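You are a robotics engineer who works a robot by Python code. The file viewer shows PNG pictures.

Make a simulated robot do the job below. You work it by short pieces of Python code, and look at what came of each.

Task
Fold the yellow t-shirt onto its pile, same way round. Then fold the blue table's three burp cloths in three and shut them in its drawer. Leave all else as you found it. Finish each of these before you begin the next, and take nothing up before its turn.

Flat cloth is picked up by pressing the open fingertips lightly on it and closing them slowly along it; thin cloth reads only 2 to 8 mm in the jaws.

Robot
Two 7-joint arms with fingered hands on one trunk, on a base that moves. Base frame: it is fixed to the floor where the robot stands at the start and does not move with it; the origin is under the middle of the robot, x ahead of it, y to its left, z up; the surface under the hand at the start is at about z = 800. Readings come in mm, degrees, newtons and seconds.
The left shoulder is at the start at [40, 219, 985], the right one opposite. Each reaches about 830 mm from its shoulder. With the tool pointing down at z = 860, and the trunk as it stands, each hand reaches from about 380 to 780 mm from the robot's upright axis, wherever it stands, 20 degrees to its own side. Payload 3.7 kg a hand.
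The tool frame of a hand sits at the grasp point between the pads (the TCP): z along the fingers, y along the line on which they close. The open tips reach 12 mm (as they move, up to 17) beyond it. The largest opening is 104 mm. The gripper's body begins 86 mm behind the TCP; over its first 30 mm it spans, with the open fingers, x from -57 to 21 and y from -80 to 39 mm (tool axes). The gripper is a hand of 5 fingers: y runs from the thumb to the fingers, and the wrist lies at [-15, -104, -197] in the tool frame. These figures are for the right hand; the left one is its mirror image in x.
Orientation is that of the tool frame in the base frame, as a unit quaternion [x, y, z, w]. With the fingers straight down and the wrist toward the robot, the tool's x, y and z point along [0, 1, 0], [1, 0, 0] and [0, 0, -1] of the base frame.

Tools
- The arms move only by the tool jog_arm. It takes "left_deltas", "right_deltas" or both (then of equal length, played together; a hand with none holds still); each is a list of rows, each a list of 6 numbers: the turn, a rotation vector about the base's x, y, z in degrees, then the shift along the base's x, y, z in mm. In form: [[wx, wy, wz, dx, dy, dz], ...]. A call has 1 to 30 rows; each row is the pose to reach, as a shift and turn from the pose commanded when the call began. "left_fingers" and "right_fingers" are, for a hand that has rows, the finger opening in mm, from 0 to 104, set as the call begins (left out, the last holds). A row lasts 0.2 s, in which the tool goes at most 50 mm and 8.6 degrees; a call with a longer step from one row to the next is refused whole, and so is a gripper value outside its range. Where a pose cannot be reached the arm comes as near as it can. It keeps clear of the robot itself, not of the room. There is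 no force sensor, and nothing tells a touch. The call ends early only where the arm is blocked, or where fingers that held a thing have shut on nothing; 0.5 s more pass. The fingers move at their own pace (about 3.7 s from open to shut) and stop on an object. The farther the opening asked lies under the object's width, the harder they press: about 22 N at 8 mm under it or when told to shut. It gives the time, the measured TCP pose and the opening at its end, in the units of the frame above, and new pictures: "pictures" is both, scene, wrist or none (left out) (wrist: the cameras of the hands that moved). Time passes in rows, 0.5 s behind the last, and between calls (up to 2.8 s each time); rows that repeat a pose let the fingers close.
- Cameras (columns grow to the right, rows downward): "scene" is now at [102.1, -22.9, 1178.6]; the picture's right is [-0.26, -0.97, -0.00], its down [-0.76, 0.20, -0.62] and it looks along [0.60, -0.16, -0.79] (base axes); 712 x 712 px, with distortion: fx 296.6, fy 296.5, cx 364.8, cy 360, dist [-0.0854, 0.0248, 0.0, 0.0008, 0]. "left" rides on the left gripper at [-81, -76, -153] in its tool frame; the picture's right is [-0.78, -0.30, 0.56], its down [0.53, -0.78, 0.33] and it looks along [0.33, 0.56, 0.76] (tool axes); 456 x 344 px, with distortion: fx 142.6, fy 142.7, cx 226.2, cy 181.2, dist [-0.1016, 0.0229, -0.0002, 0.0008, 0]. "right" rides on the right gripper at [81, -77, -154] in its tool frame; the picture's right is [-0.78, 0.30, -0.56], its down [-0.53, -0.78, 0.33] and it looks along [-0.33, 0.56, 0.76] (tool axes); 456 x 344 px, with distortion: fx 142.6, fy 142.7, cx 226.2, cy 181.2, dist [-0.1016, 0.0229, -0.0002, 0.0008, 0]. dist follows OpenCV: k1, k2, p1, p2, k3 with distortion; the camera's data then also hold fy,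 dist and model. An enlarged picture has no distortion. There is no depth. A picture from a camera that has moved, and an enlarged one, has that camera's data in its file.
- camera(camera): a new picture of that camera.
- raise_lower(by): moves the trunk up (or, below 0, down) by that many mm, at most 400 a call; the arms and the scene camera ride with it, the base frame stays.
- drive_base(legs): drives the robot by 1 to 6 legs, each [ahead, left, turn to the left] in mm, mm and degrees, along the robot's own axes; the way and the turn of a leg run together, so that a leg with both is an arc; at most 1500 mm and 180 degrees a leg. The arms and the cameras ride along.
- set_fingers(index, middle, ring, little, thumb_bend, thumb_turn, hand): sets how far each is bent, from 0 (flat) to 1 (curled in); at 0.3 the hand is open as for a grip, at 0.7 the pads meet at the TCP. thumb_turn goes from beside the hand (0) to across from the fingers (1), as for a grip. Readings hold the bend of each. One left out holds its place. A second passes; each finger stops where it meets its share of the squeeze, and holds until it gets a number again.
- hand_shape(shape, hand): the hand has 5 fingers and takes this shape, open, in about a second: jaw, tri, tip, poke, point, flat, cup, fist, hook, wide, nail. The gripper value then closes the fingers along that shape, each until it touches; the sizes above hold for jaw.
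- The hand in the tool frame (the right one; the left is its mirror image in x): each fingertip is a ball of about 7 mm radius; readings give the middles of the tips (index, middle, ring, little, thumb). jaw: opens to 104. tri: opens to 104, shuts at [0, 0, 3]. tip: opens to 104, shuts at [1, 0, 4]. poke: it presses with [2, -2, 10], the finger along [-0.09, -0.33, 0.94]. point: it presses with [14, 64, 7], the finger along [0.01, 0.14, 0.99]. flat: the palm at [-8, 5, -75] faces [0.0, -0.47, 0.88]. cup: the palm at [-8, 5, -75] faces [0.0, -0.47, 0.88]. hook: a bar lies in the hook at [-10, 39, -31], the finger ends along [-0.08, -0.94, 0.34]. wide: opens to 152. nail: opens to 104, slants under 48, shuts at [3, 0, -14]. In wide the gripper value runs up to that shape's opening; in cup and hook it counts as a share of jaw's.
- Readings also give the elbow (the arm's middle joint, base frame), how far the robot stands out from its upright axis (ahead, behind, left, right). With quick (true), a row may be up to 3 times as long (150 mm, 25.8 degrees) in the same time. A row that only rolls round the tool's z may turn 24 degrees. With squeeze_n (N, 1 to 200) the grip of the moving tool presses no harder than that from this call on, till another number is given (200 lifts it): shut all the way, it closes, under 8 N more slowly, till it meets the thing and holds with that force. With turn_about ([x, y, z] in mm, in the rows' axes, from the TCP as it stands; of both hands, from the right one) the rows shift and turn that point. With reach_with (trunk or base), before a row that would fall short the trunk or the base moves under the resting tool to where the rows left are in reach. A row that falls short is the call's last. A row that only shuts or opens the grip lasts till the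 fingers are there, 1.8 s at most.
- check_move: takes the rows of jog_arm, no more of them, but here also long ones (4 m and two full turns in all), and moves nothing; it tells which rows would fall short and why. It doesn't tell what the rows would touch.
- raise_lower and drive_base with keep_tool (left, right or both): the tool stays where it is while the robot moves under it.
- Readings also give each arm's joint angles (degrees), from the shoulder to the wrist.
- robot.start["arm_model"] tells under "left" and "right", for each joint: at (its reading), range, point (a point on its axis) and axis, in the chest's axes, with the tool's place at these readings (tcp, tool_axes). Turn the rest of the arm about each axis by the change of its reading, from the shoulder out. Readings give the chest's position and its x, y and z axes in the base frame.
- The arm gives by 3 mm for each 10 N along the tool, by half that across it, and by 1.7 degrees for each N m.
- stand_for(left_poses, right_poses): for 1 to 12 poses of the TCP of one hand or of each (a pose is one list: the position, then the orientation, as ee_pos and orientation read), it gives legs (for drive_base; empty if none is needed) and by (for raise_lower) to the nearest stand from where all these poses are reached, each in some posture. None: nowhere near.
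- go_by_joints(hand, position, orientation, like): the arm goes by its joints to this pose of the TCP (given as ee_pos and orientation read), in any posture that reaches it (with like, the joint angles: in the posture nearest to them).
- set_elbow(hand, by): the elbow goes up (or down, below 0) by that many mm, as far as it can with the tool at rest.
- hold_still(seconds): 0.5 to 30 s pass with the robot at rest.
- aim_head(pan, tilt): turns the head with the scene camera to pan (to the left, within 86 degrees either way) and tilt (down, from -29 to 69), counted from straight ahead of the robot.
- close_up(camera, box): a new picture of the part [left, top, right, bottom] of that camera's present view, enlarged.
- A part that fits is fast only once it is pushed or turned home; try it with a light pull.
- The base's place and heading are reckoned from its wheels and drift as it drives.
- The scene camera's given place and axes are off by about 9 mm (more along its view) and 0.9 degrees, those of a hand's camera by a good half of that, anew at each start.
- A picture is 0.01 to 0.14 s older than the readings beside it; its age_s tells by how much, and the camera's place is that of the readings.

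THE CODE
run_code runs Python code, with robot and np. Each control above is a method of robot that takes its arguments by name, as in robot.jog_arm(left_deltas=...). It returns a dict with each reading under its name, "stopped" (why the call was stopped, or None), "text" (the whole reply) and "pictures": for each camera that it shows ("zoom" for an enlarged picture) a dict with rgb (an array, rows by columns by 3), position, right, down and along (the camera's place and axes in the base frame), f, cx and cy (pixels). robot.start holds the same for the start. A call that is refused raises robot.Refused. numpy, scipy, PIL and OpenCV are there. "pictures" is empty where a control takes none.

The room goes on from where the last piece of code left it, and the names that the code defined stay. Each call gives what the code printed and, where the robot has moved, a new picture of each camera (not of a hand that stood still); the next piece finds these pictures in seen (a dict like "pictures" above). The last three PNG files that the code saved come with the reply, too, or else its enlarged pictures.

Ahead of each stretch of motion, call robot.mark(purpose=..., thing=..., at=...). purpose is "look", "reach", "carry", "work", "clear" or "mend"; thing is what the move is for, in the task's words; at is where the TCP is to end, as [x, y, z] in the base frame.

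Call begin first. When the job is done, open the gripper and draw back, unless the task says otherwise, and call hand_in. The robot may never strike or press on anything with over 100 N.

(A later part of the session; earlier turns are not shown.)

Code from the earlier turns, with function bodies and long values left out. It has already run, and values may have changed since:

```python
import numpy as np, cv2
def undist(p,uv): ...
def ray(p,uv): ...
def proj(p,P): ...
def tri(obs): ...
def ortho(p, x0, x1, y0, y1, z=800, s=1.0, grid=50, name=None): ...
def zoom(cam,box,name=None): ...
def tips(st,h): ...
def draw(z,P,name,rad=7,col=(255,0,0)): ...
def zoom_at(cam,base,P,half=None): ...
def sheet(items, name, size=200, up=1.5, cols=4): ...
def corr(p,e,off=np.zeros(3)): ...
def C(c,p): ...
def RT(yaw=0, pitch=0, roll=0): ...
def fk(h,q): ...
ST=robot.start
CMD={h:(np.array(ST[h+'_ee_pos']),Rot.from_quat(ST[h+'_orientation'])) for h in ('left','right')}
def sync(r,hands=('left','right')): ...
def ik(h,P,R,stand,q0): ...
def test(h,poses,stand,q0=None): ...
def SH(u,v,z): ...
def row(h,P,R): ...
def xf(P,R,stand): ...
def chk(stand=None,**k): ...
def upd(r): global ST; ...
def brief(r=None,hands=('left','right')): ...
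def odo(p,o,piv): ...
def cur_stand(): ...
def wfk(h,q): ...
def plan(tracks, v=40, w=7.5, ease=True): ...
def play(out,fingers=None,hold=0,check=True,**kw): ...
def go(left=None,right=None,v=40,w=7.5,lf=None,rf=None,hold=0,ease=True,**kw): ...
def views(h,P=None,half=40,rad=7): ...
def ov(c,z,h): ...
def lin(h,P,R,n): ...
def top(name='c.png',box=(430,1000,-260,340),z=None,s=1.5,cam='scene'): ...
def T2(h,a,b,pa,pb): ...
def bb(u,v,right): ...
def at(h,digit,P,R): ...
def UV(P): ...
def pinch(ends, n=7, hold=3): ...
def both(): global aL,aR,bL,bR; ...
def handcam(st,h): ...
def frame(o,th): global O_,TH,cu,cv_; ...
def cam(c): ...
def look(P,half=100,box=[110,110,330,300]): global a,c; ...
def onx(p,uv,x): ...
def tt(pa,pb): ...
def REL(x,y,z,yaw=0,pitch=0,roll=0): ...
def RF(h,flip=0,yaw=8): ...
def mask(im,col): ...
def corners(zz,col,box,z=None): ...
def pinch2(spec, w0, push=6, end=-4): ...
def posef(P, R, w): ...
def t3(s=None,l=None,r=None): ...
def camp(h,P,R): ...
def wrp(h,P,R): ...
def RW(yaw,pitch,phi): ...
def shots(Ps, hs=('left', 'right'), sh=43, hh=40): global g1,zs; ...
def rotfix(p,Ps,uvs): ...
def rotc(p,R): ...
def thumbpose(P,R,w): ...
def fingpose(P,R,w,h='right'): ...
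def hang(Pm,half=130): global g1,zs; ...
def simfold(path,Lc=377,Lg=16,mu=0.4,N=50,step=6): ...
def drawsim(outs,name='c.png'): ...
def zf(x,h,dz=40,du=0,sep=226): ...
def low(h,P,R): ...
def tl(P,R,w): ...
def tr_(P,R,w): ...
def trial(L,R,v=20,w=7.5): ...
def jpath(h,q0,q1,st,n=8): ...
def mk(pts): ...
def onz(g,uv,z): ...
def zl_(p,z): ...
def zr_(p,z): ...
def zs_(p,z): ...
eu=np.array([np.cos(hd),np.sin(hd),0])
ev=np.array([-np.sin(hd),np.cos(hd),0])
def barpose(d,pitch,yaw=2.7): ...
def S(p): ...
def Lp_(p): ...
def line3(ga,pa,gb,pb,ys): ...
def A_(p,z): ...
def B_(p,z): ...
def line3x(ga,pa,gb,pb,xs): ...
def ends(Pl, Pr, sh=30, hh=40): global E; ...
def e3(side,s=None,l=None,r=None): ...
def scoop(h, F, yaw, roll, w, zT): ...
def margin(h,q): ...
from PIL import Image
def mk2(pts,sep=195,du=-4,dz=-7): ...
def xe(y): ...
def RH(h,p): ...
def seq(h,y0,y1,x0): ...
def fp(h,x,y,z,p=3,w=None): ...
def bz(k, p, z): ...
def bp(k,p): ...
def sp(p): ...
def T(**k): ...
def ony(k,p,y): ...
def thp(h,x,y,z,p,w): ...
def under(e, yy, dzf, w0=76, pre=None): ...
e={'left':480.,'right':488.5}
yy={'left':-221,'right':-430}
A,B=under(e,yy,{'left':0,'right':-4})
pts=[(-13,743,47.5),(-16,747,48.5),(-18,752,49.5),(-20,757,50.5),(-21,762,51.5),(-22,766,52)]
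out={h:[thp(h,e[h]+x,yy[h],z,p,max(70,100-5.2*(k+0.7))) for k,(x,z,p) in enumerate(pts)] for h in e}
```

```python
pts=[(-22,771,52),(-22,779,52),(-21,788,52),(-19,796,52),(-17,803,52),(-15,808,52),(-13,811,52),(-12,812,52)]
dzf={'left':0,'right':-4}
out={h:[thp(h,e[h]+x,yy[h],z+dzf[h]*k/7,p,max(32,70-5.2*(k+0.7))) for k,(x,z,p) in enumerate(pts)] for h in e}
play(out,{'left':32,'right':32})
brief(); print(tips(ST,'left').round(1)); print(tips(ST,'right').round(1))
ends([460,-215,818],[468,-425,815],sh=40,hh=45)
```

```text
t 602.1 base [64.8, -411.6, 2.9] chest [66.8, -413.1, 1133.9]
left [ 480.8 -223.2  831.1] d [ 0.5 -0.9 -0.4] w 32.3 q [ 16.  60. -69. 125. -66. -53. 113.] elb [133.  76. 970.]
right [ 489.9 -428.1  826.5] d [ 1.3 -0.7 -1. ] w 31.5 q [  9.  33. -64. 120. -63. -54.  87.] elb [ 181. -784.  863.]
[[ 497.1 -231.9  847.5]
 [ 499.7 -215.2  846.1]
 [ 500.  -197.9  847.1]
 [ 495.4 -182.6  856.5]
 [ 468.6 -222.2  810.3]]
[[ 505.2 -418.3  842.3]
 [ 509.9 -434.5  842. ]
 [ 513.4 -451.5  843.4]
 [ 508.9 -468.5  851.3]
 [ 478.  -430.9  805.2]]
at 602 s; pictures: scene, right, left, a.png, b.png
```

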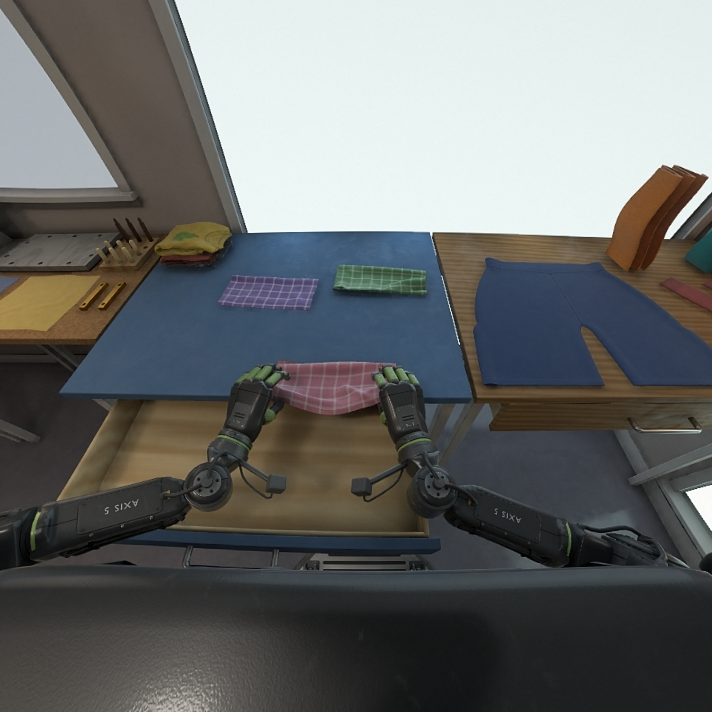

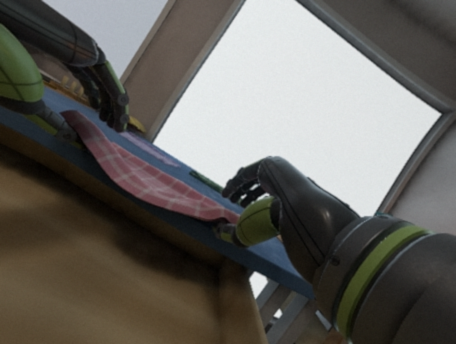

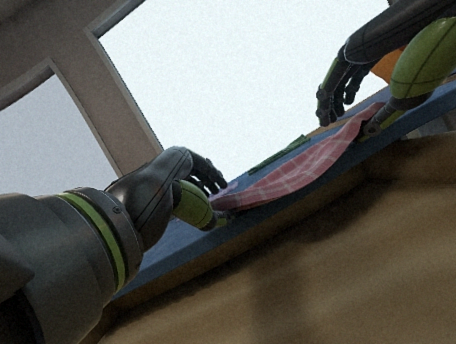

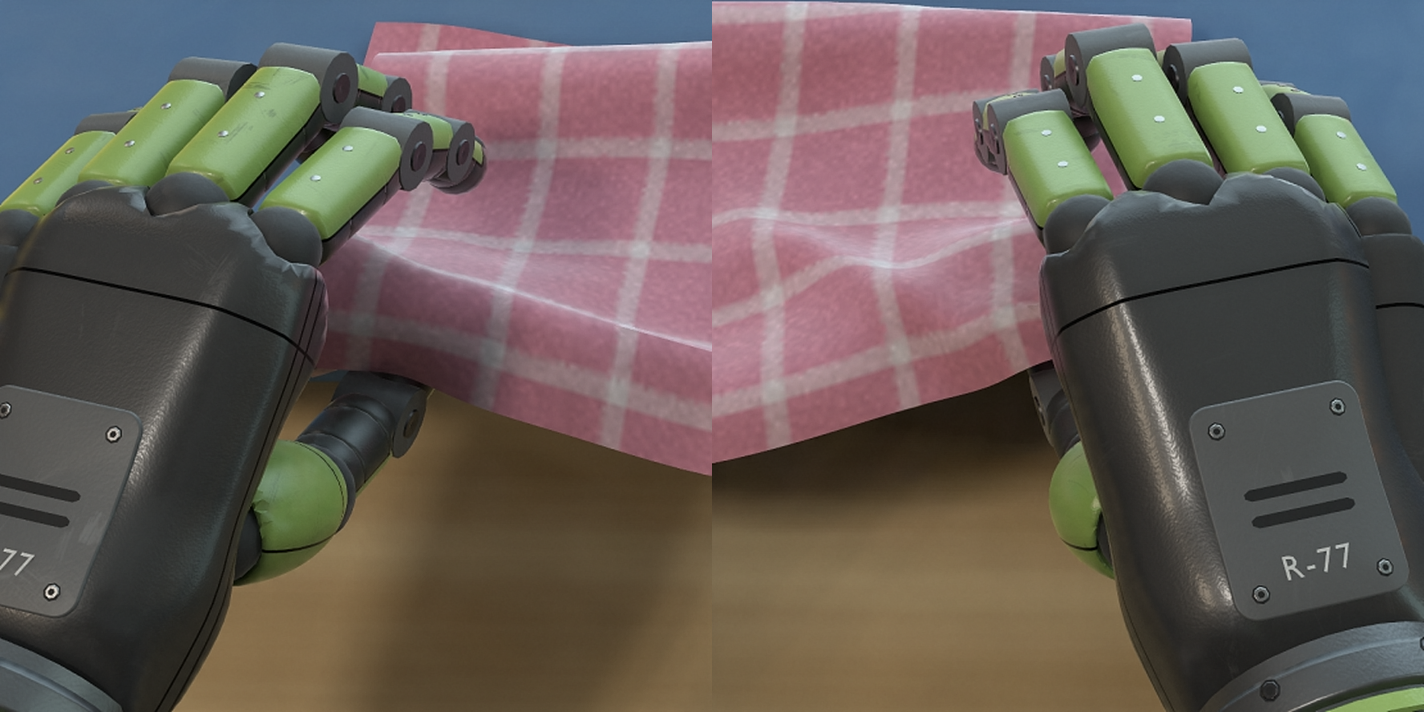

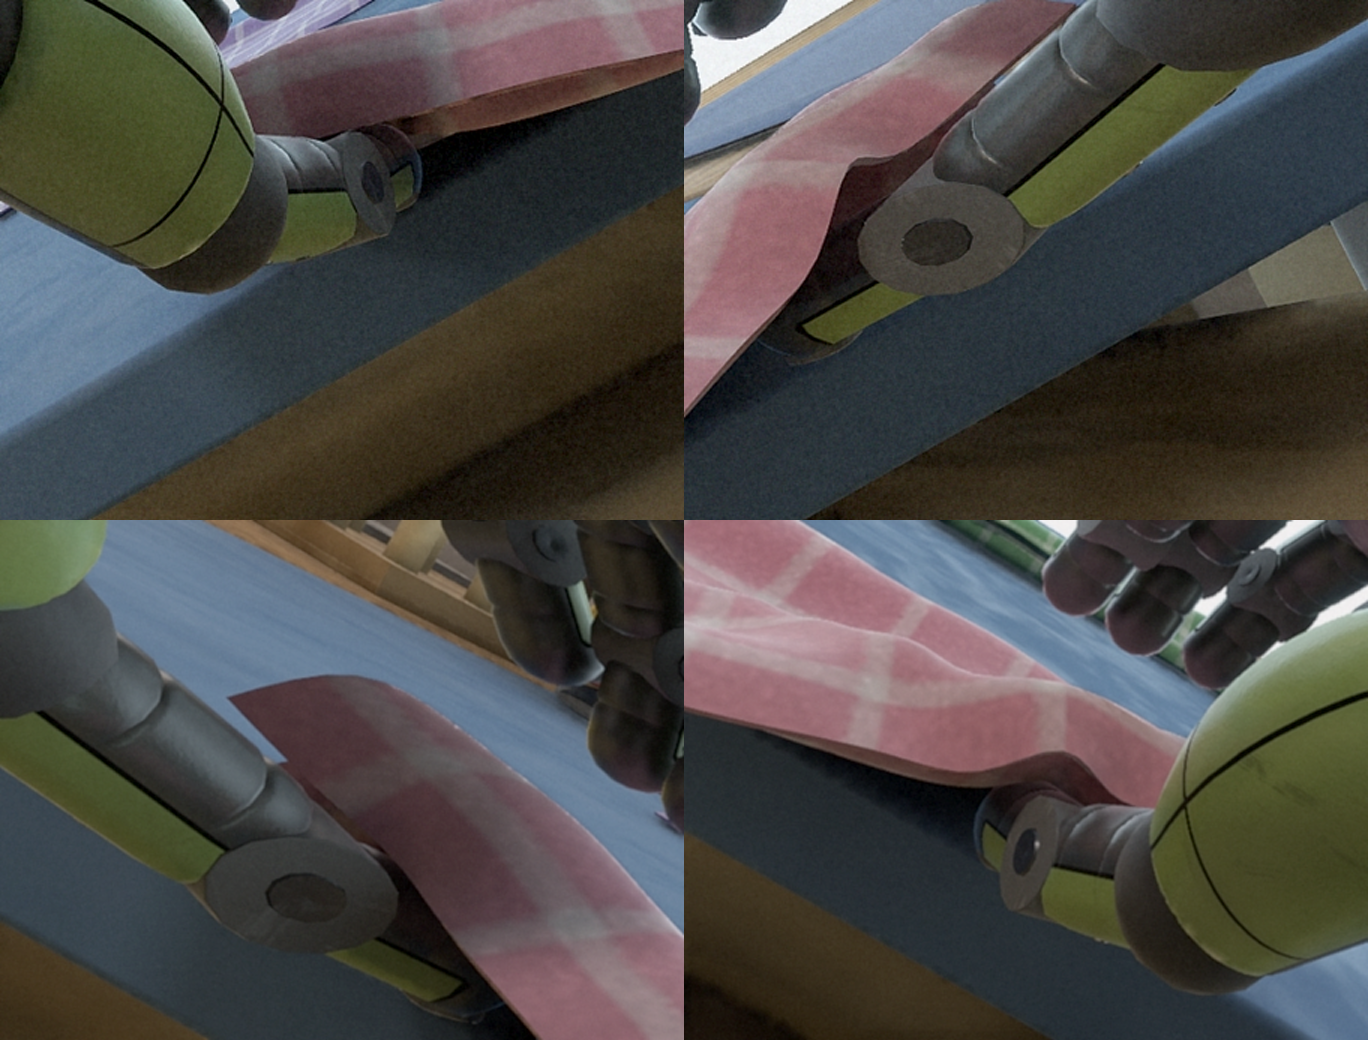

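```python
print('L s1c1',e3('l',s=(358,332),r=(415,757)))
print('L s1c2',e3('l',s=(494,353),r=(570,925),l=(440,22)))
print('L knuckle',e3('l',s=(412,425),r=(306,897),l=(372,181)))
print('L fold at c2',e3('l',l=(425,138),s=(480,370)))
print('L idx',e3('l',s=(458,168),r=(632,750)),tips(ST,'left')[0])
print('R s1c2',e3('r',s=(1003,312),l=(790,172),r=(1050,700)))
print('R knuckle',e3('r',l=(937,243),r=(1027,848),s=(1040,398)))
for k in ('sl',):
    print(proj(E['sl'],[tips(ST,'left')[4],tips(ST,'left')[0]]),proj(E['sr'],[tips(ST,'right')[4],tips(ST,'right')[0]])+[712,0])
```

```text
L s1c1 (array([ 463.2, -217.5,  827.8]), [3.1, 3.1])
L s1c2 (array([ 460.9, -249. ,  824.8]), [2.9, 5.0, 5.2])
L knuckle (array([ 449.6, -228.6,  811.4]), [3.3, 4.6, 4.7])
L fold at c2 (array([ 460.1, -238.5,  813.8]), [2.9, 2.9])
L idx (array([ 489.7, -230.6,  844.8]), [7.2, 7.2]) [ 497.1 -231.9  847.5]
R s1c2 (array([ 468.9, -414.9,  829.9]), [2.6, 0.4, 2.5])
R knuckle (array([ 460.4, -422.6,  811. ]), [1.6, 2.5, 2.7])
[[410.2 342.6]
 [444.2 155.7]] [[1081.6  340.7]
 [1035.9  151.1]]
at 602 s; pictures: none, as the robot has not moved
```

```python
adv={'left':5,'right':2}
out={h:[thp(h,e[h]-12+adv[h]*min(1,(k+1)/3),yy[h],812+dzf[h]+min(3,k),52,max(5,32-5.2*(k+0.7))) for k in range(8)] for h in e}
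play(out,{'left':0,'right':0})
brief(); print(tips(ST,'left').round(1)); print(tips(ST,'right').round(1))
ends([465,-215,822],[472,-425,818],sh=40,hh=45)
```

```text
t 604.2 base [64.8, -411.6, 2.9] chest [66.7, -413.2, 1133.9]
left [ 477.8 -222.5  823.8] d [ 0.8 -1.2 -0.1] w 0.0 q [ 15.  60. -69. 124. -68. -53. 114.] elb [131.  75. 968.]
right [ 483.9 -430.   819.1] d [ 1.4 -0.7 -0.8] w 0.0 q [  8.  33. -64. 120. -66. -54.  89.] elb [ 175. -785.  862.]
[[ 480.5 -231.1  823.1]
 [ 485.2 -217.1  821.8]
 [ 483.3 -195.9  821.8]
 [ 477.7 -179.2  829.7]
 [ 473.7 -223.2  812.7]]
[[ 488.4 -422.   820.2]
 [ 495.  -440.4  818.7]
 [ 492.4 -456.4  817.1]
 [ 488.7 -473.4  825.7]
 [ 481.5 -431.6  808.4]]
at 604 s; pictures: scene, right, left, a.png, b.png
```

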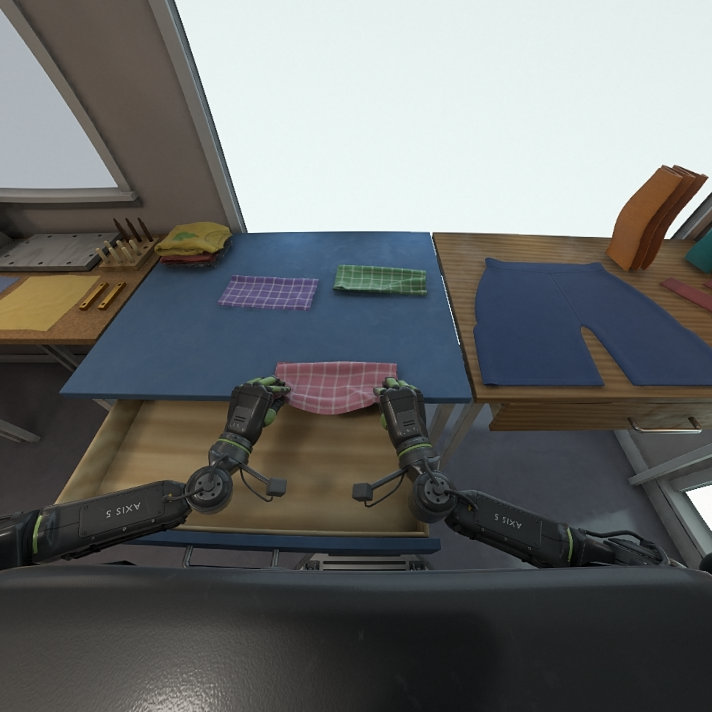

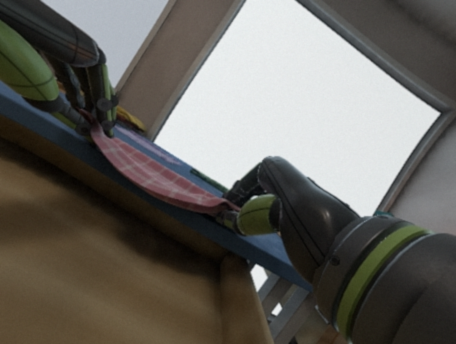

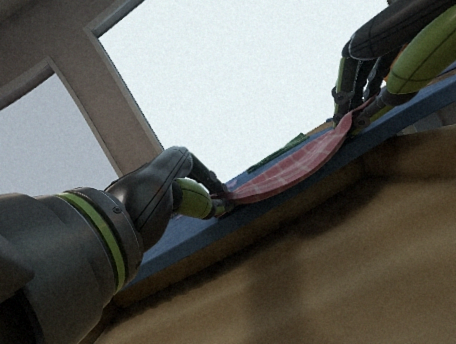

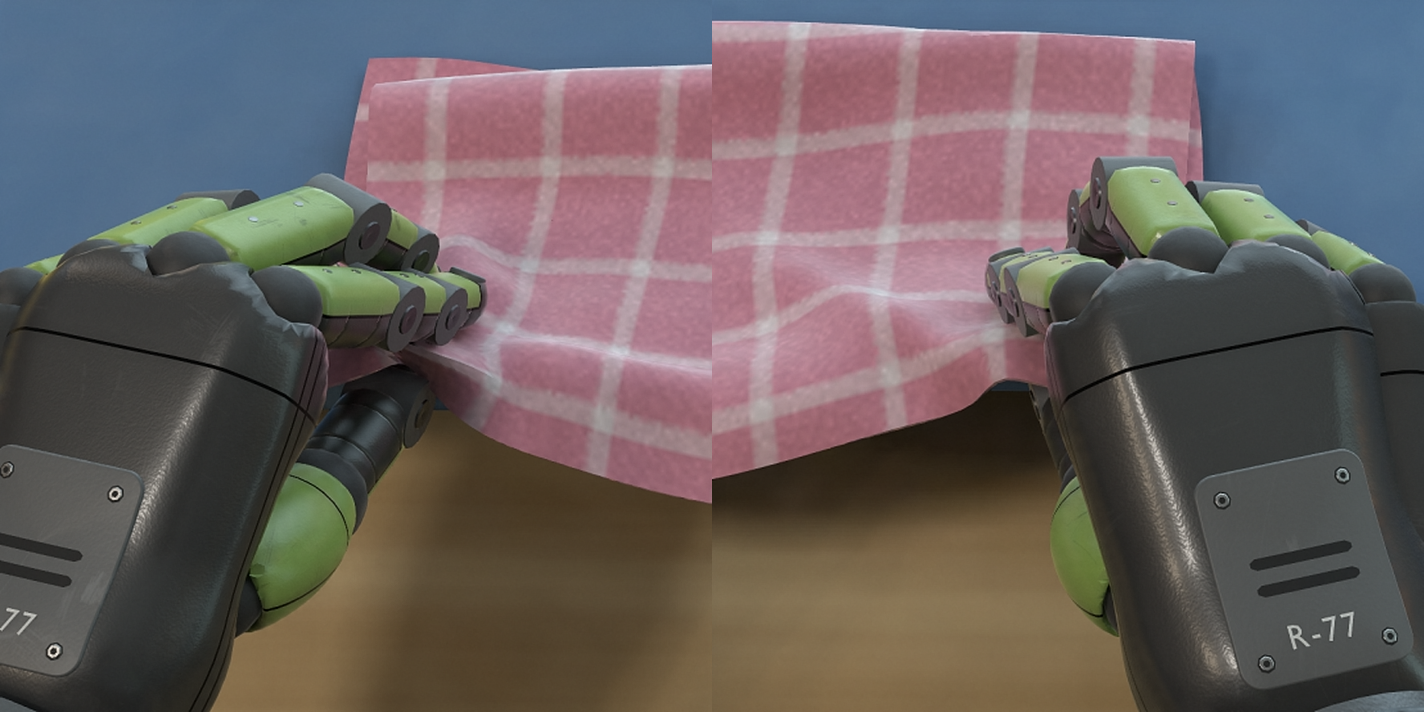

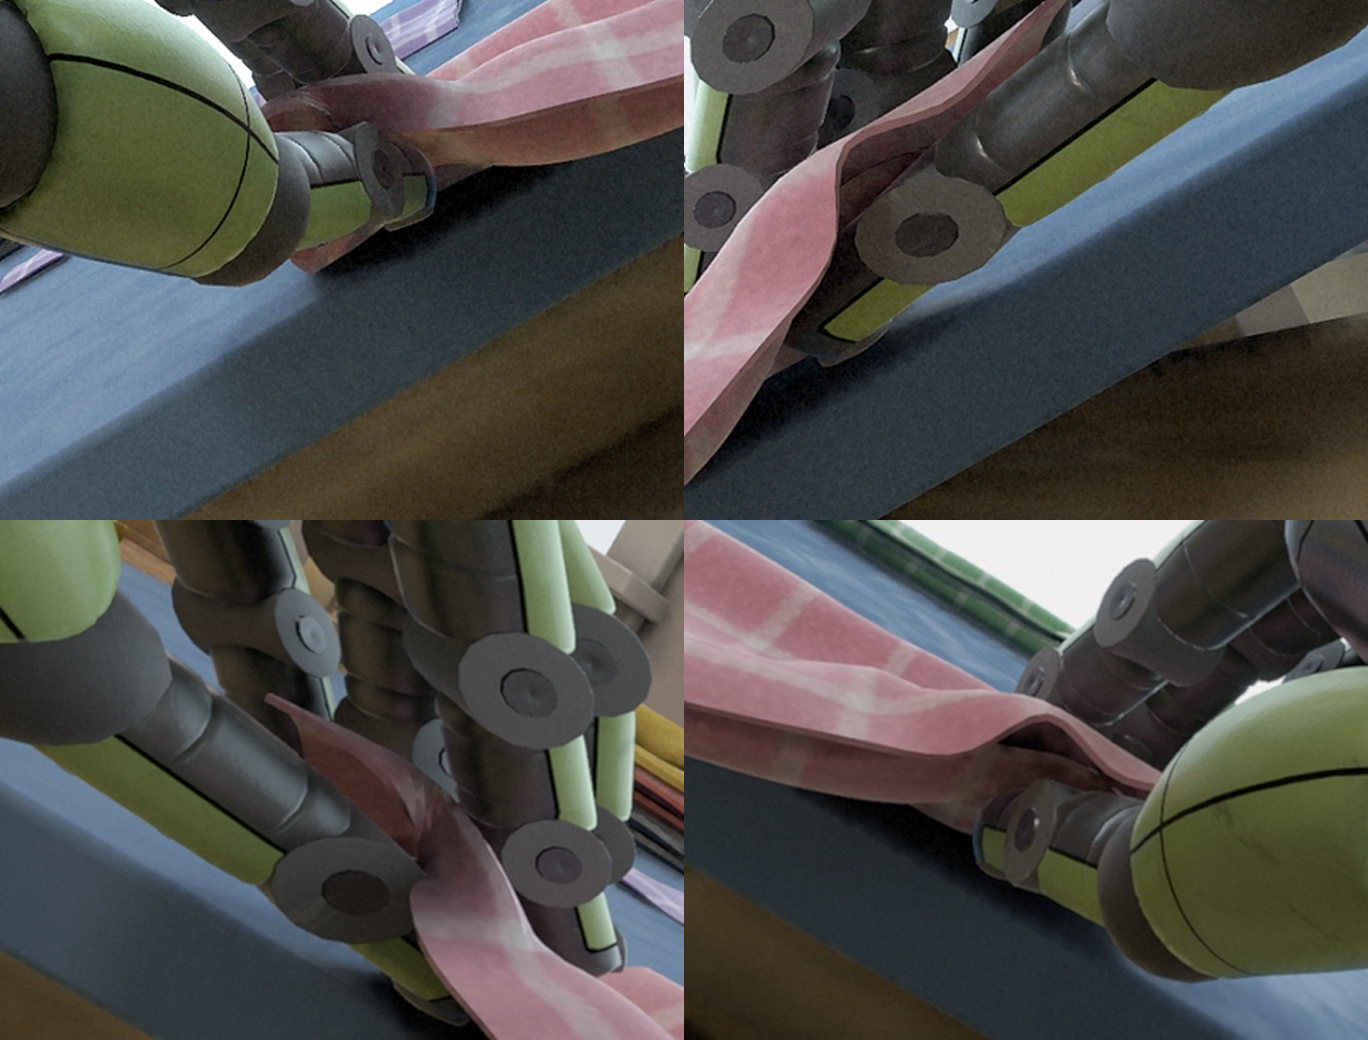

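```python
def pair(x,z,p,sep=212,yl=-219,dzr=-4,du=0):
    a=np.array([x,yl,z]); b=a-ev*sep+eu*du+[0,0,dzr]
    return (a,RH('left',p)),(b,RH('right',p))
def gop(pts,v=12,w=6,**k):
    pp=[pair(*q,**k) for q in pts]; return go(left=[a for a,b in pp],right=[b for a,b in pp],v=v,w=w)
robot.mark(purpose='carry',thing='pink burp cloth',at=[388,-219,716])
gop([(455,820,46),(432,805,37),(420,785,30)],du=-3)
brief()
ends([420,-215,785],[428,-425,782],sh=45,hh=60)
hang([450,-320,780],100)
```

```text
t 606.5 base [64.8, -411.6, 2.9] chest [66.6, -413.2, 1133.7]
left [ 420.5 -219.6  784.2] d [ 0.5 -0.6 -0.8] w 0.0 q [ 15.  66. -71. 134. -39. -54.  97.] elb [124.  90. 992.]
right [ 428.  -431.7  780.4] d [ 1.  -0.8 -0.6] w 0.0 q [  7.  33. -65. 129. -39. -66.  70.] elb [ 170. -785.  861.]
at 608 s; pictures: scene, right, left, b.png, a.png
```

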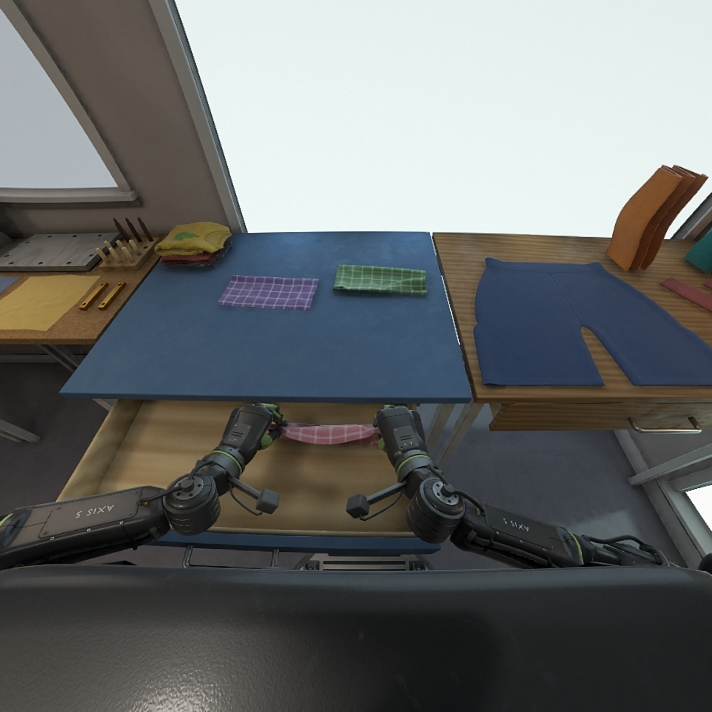

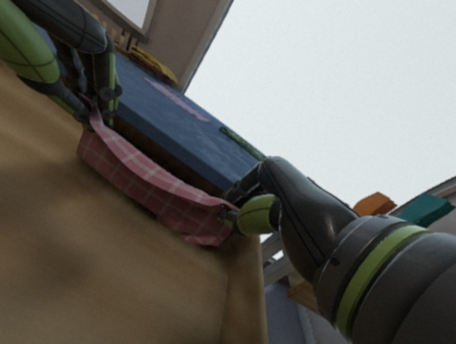

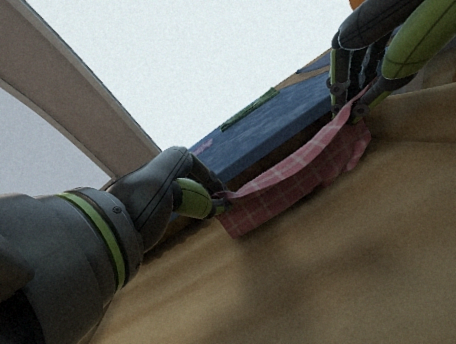

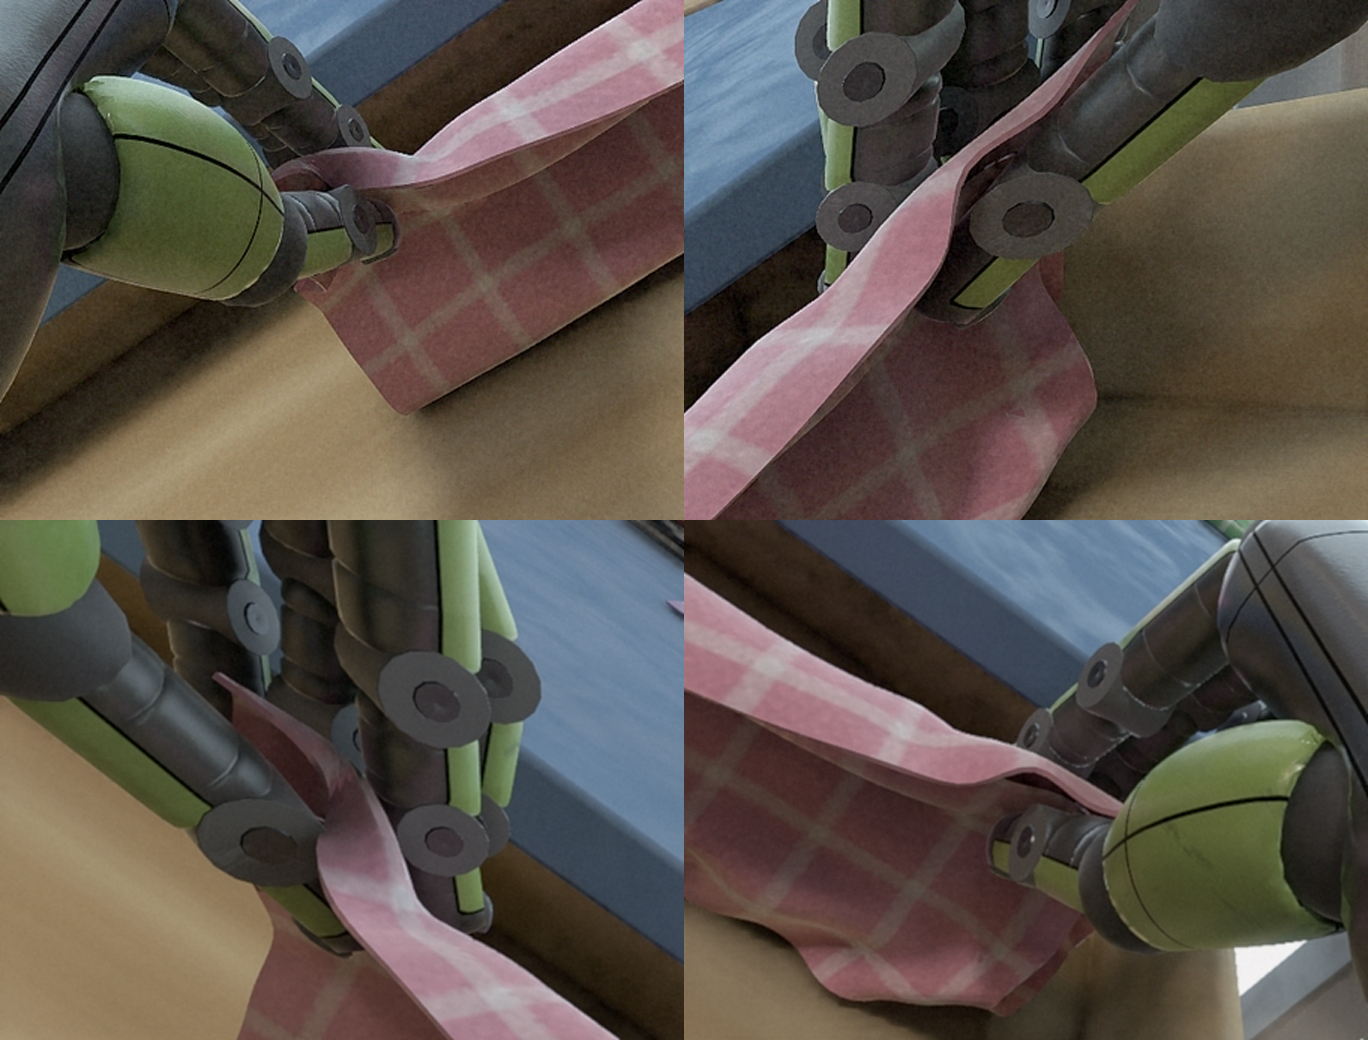

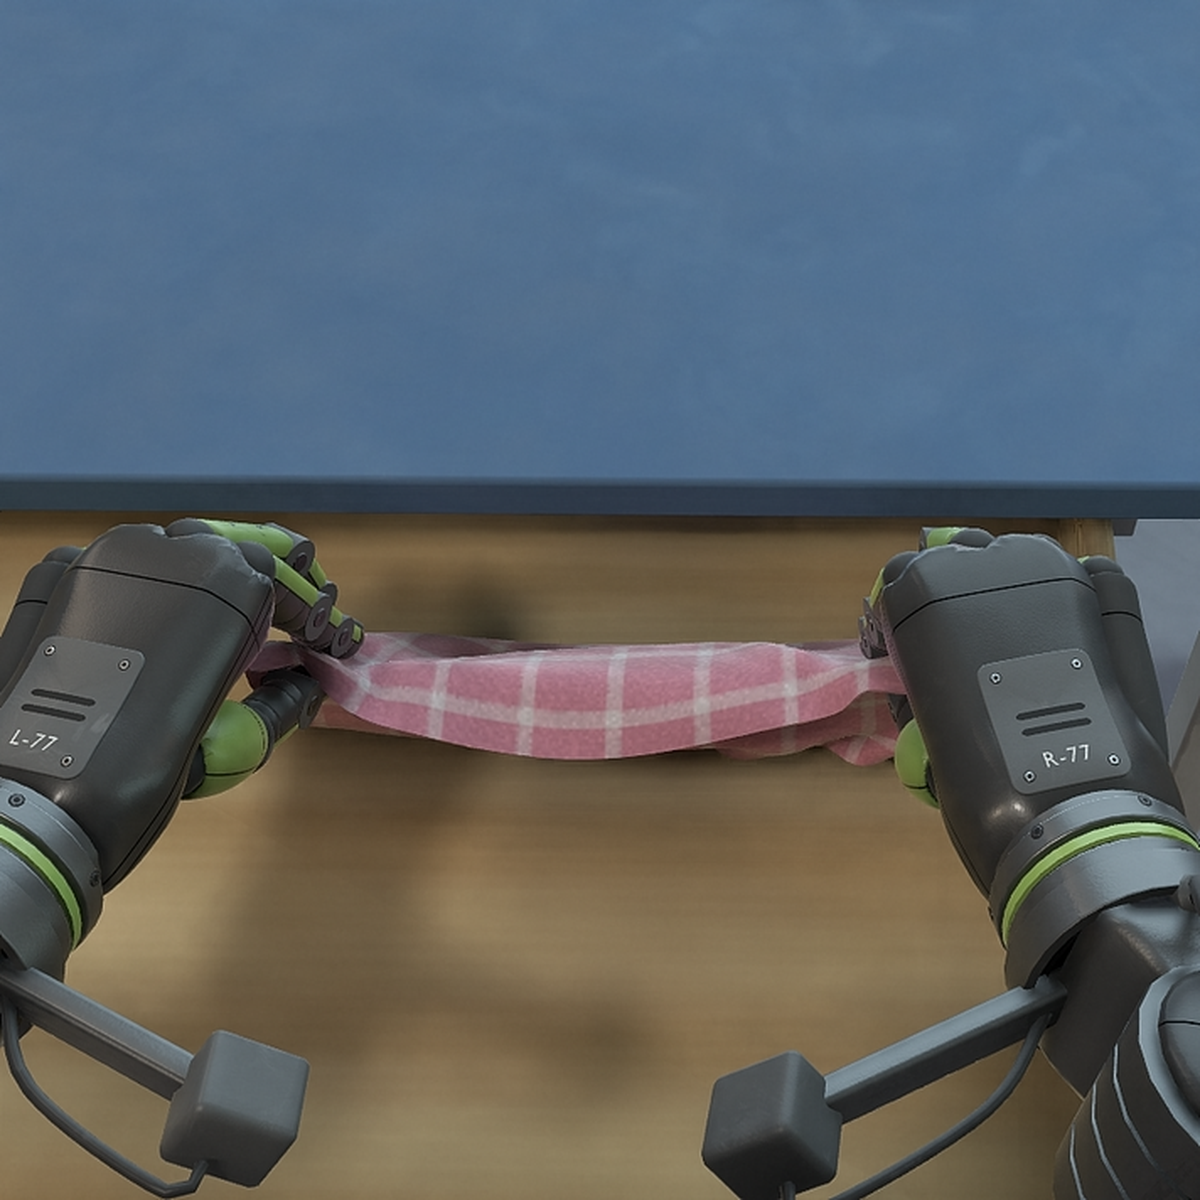

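```python
ends([440,-225,720],[448,-420,720],sh=45,hh=45)
```

```text
at 608 s; pictures: a.png, b.png
```

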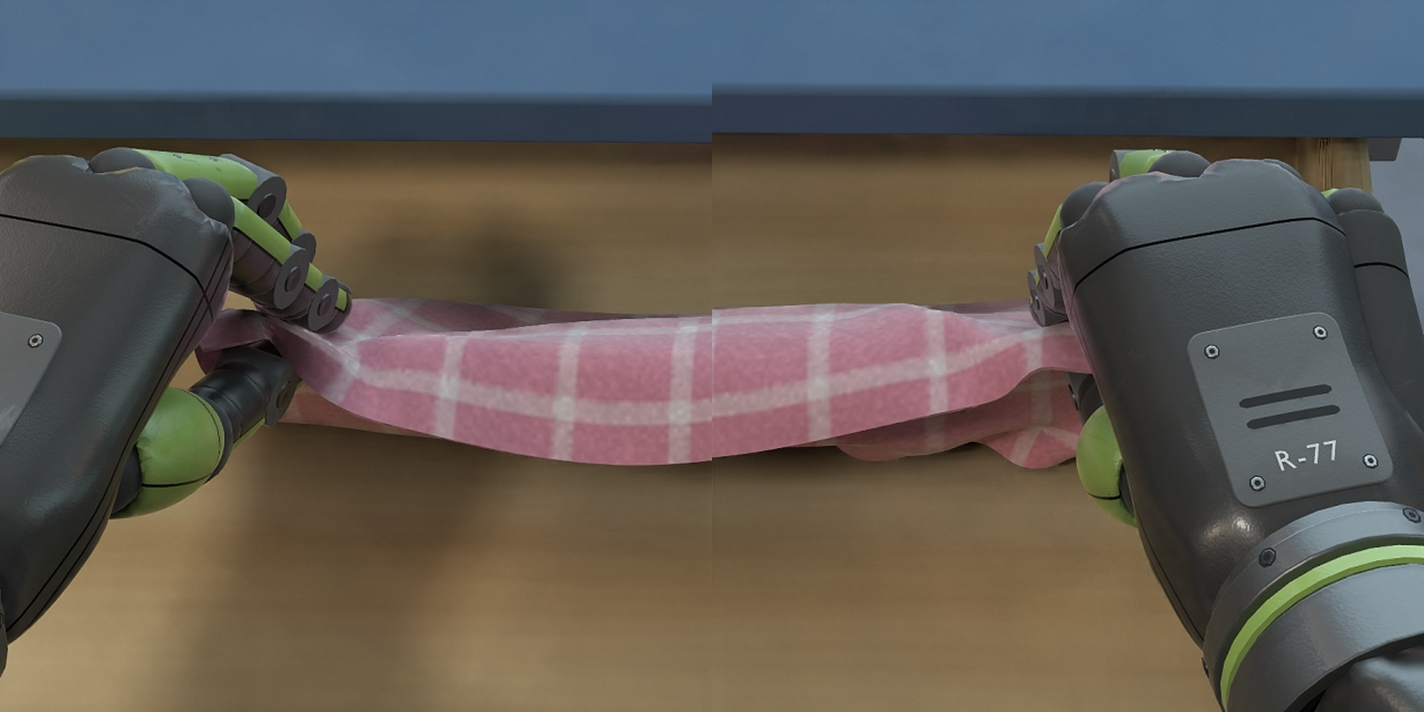

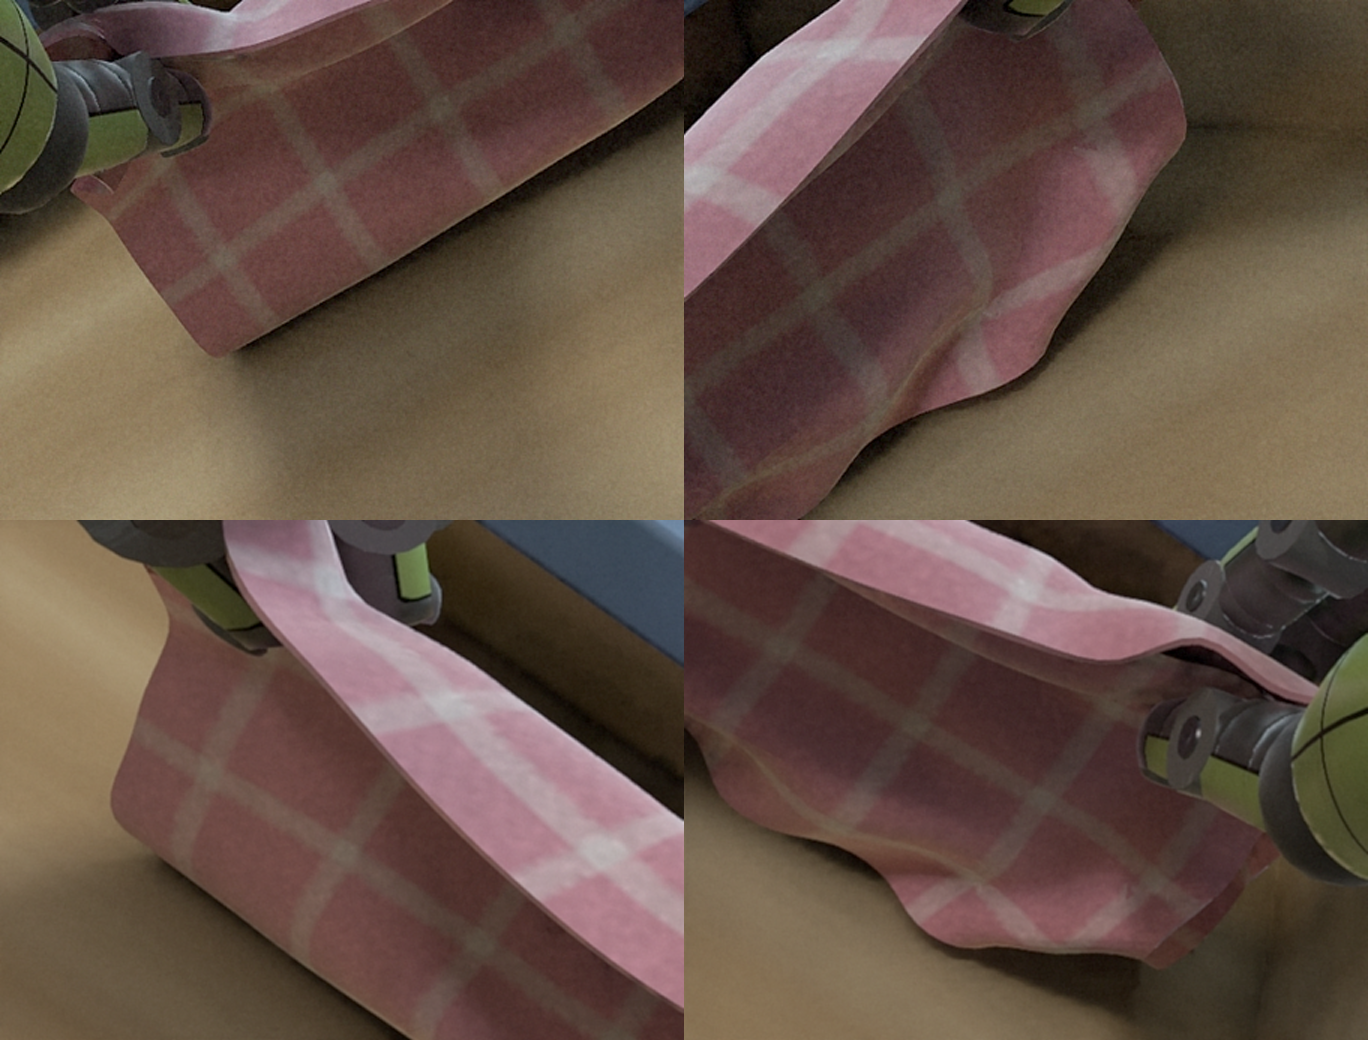

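```python
gop([(428,802,30),(452,812,30)],du=-3)
brief()
ends([465,-225,735],[472,-420,735],sh=45,hh=45)
```

```text
t 609.4 base [64.8, -411.6, 2.9] chest [66.9, -413.2, 1133.3]
left [ 452.8 -220.2  811.6] d [ 0.8 -1.2 -0.4] w 0.0 q [ 23.  65. -70. 135. -28. -54.  92.] elb [144.  90. 999.]
right [ 460.3 -431.   806.7] d [ 1.3 -0.1 -1.3] w 0.0 q [ 13.  32. -62. 130. -30. -68.  66.] elb [ 200. -780.  865.]
at 610 s; pictures: scene, right, left, a.png, b.png
```

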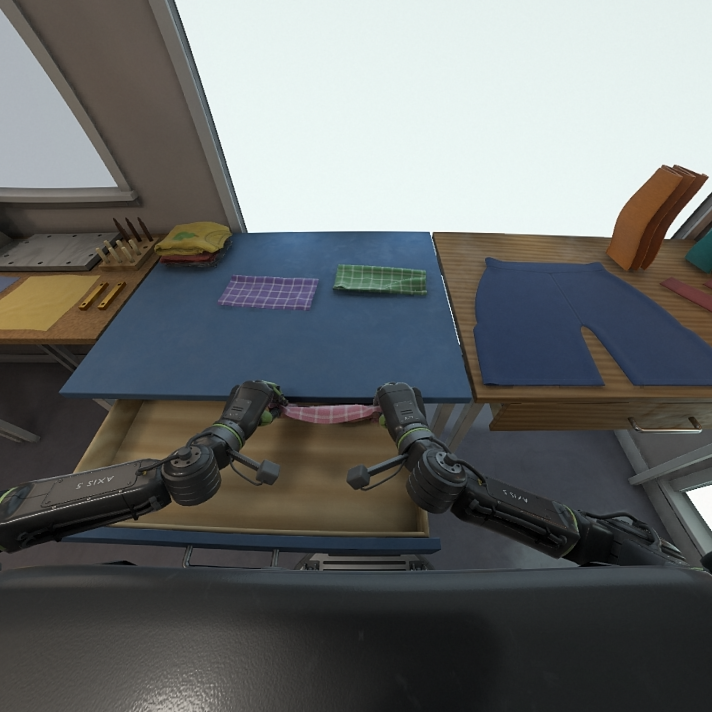

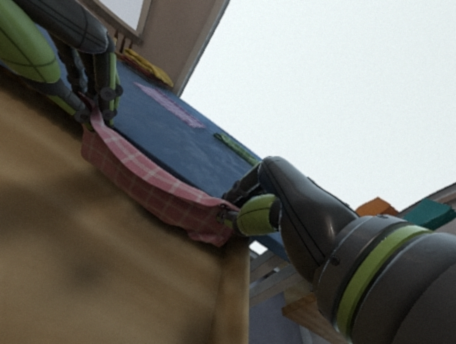

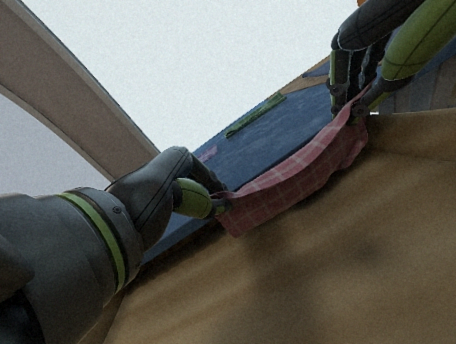

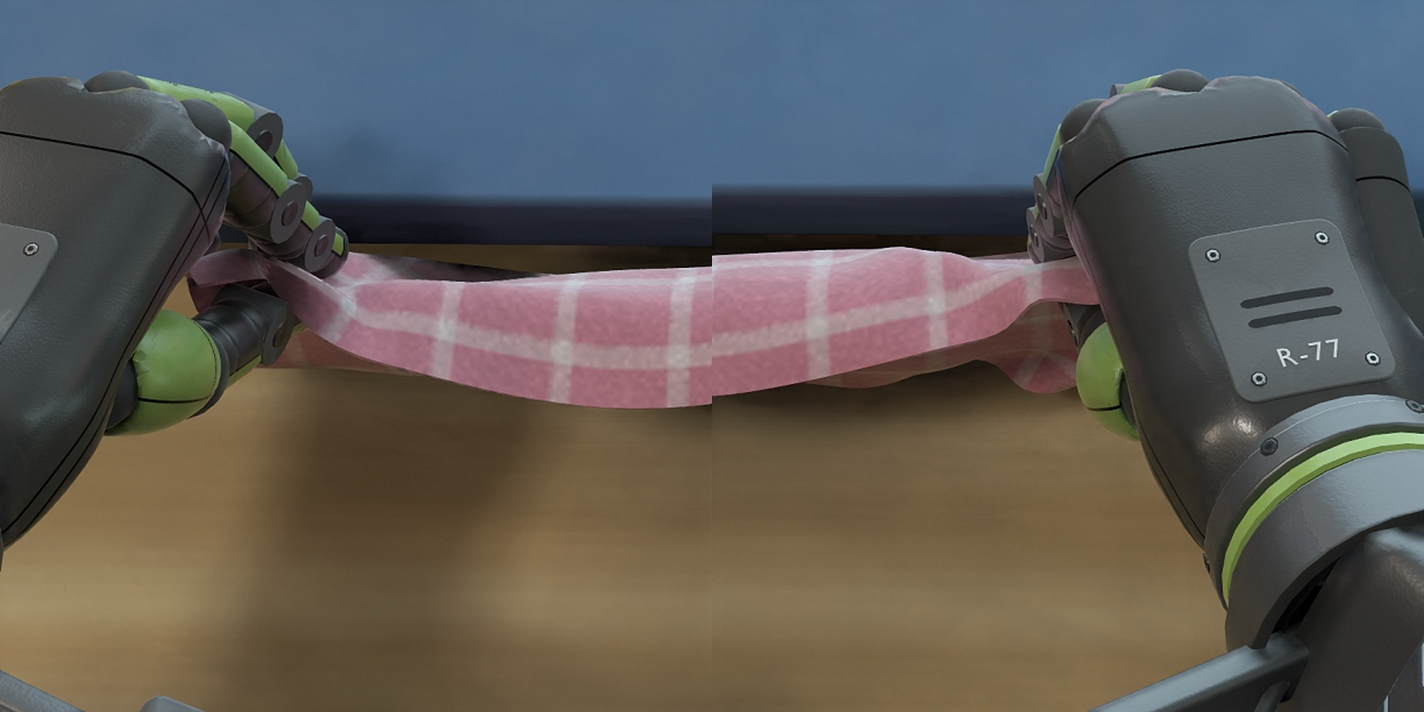

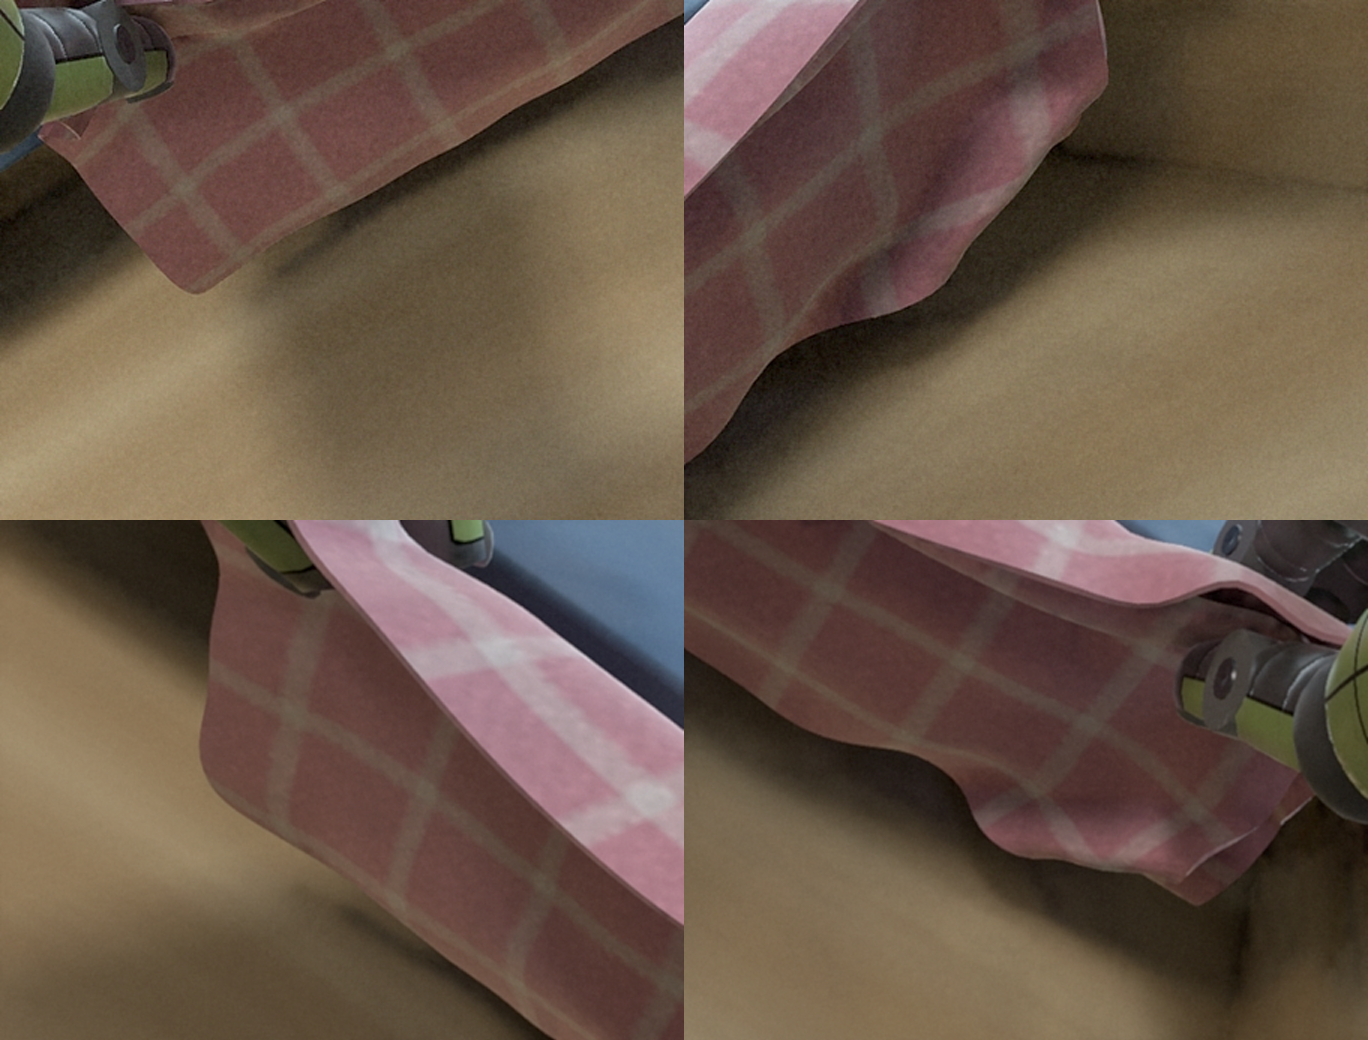

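```python
print('c2 low',e3('l',l=(338,192),r=(400,897)))
print('c2 mid',e3('l',l=(283,112),r=(428,793)))
print('c1 mid',e3('l',l=(185,190),r=(293,718)))
print('thumb',e3('l',l=(150,62),r=(300,560)),tips(ST,'left')[4])
print('R c8 mid',e3('r',l=(868,135),r=(1090,722)))
print('R kink',e3('r',l=(890,235),r=(1042,793)))
print('R lowest',e3('r',l=(935,295),r=(1000,848)))
hang([470,-320,760],70)
b=cam('left'); z1=zoom_at('left',b,[470,-330,740],70); b=cam('right'); z2=zoom_at('right',b,[470,-320,740],70)
Image.fromarray(np.vstack([cv2.resize(np.clip((C(h,z)['rgb']/255.)**0.7*255,0,255).astype(np.uint8),None,fx=2,fy=2,interpolation=cv2.INTER_CUBIC) for h,z in (('left',z1),('right',z2))])).save('b.png')
```

```text
c2 low (array([ 479.6, -229.5,  711.3]), [2.4, 2.4])
c2 mid (array([ 476.9, -232.1,  743.5]), [3.3, 3.3])
c1 mid (array([ 478.8, -199.9,  737.2]), [3.5, 3.5])
thumb (array([ 455.7, -221.3,  789.5]), [3.8, 3.8]) [ 444.9 -220.5  802.7]
R c8 mid (array([ 480. , -419.1,  754.4]), [1.9, 1.9])
R kink (array([ 484.8, -422.2,  724.7]), [2.1, 2.1])
R lowest (array([ 477.1, -421.9,  711.2]), [2.0, 2.0])
at 610 s; pictures: a.png, b.png
```

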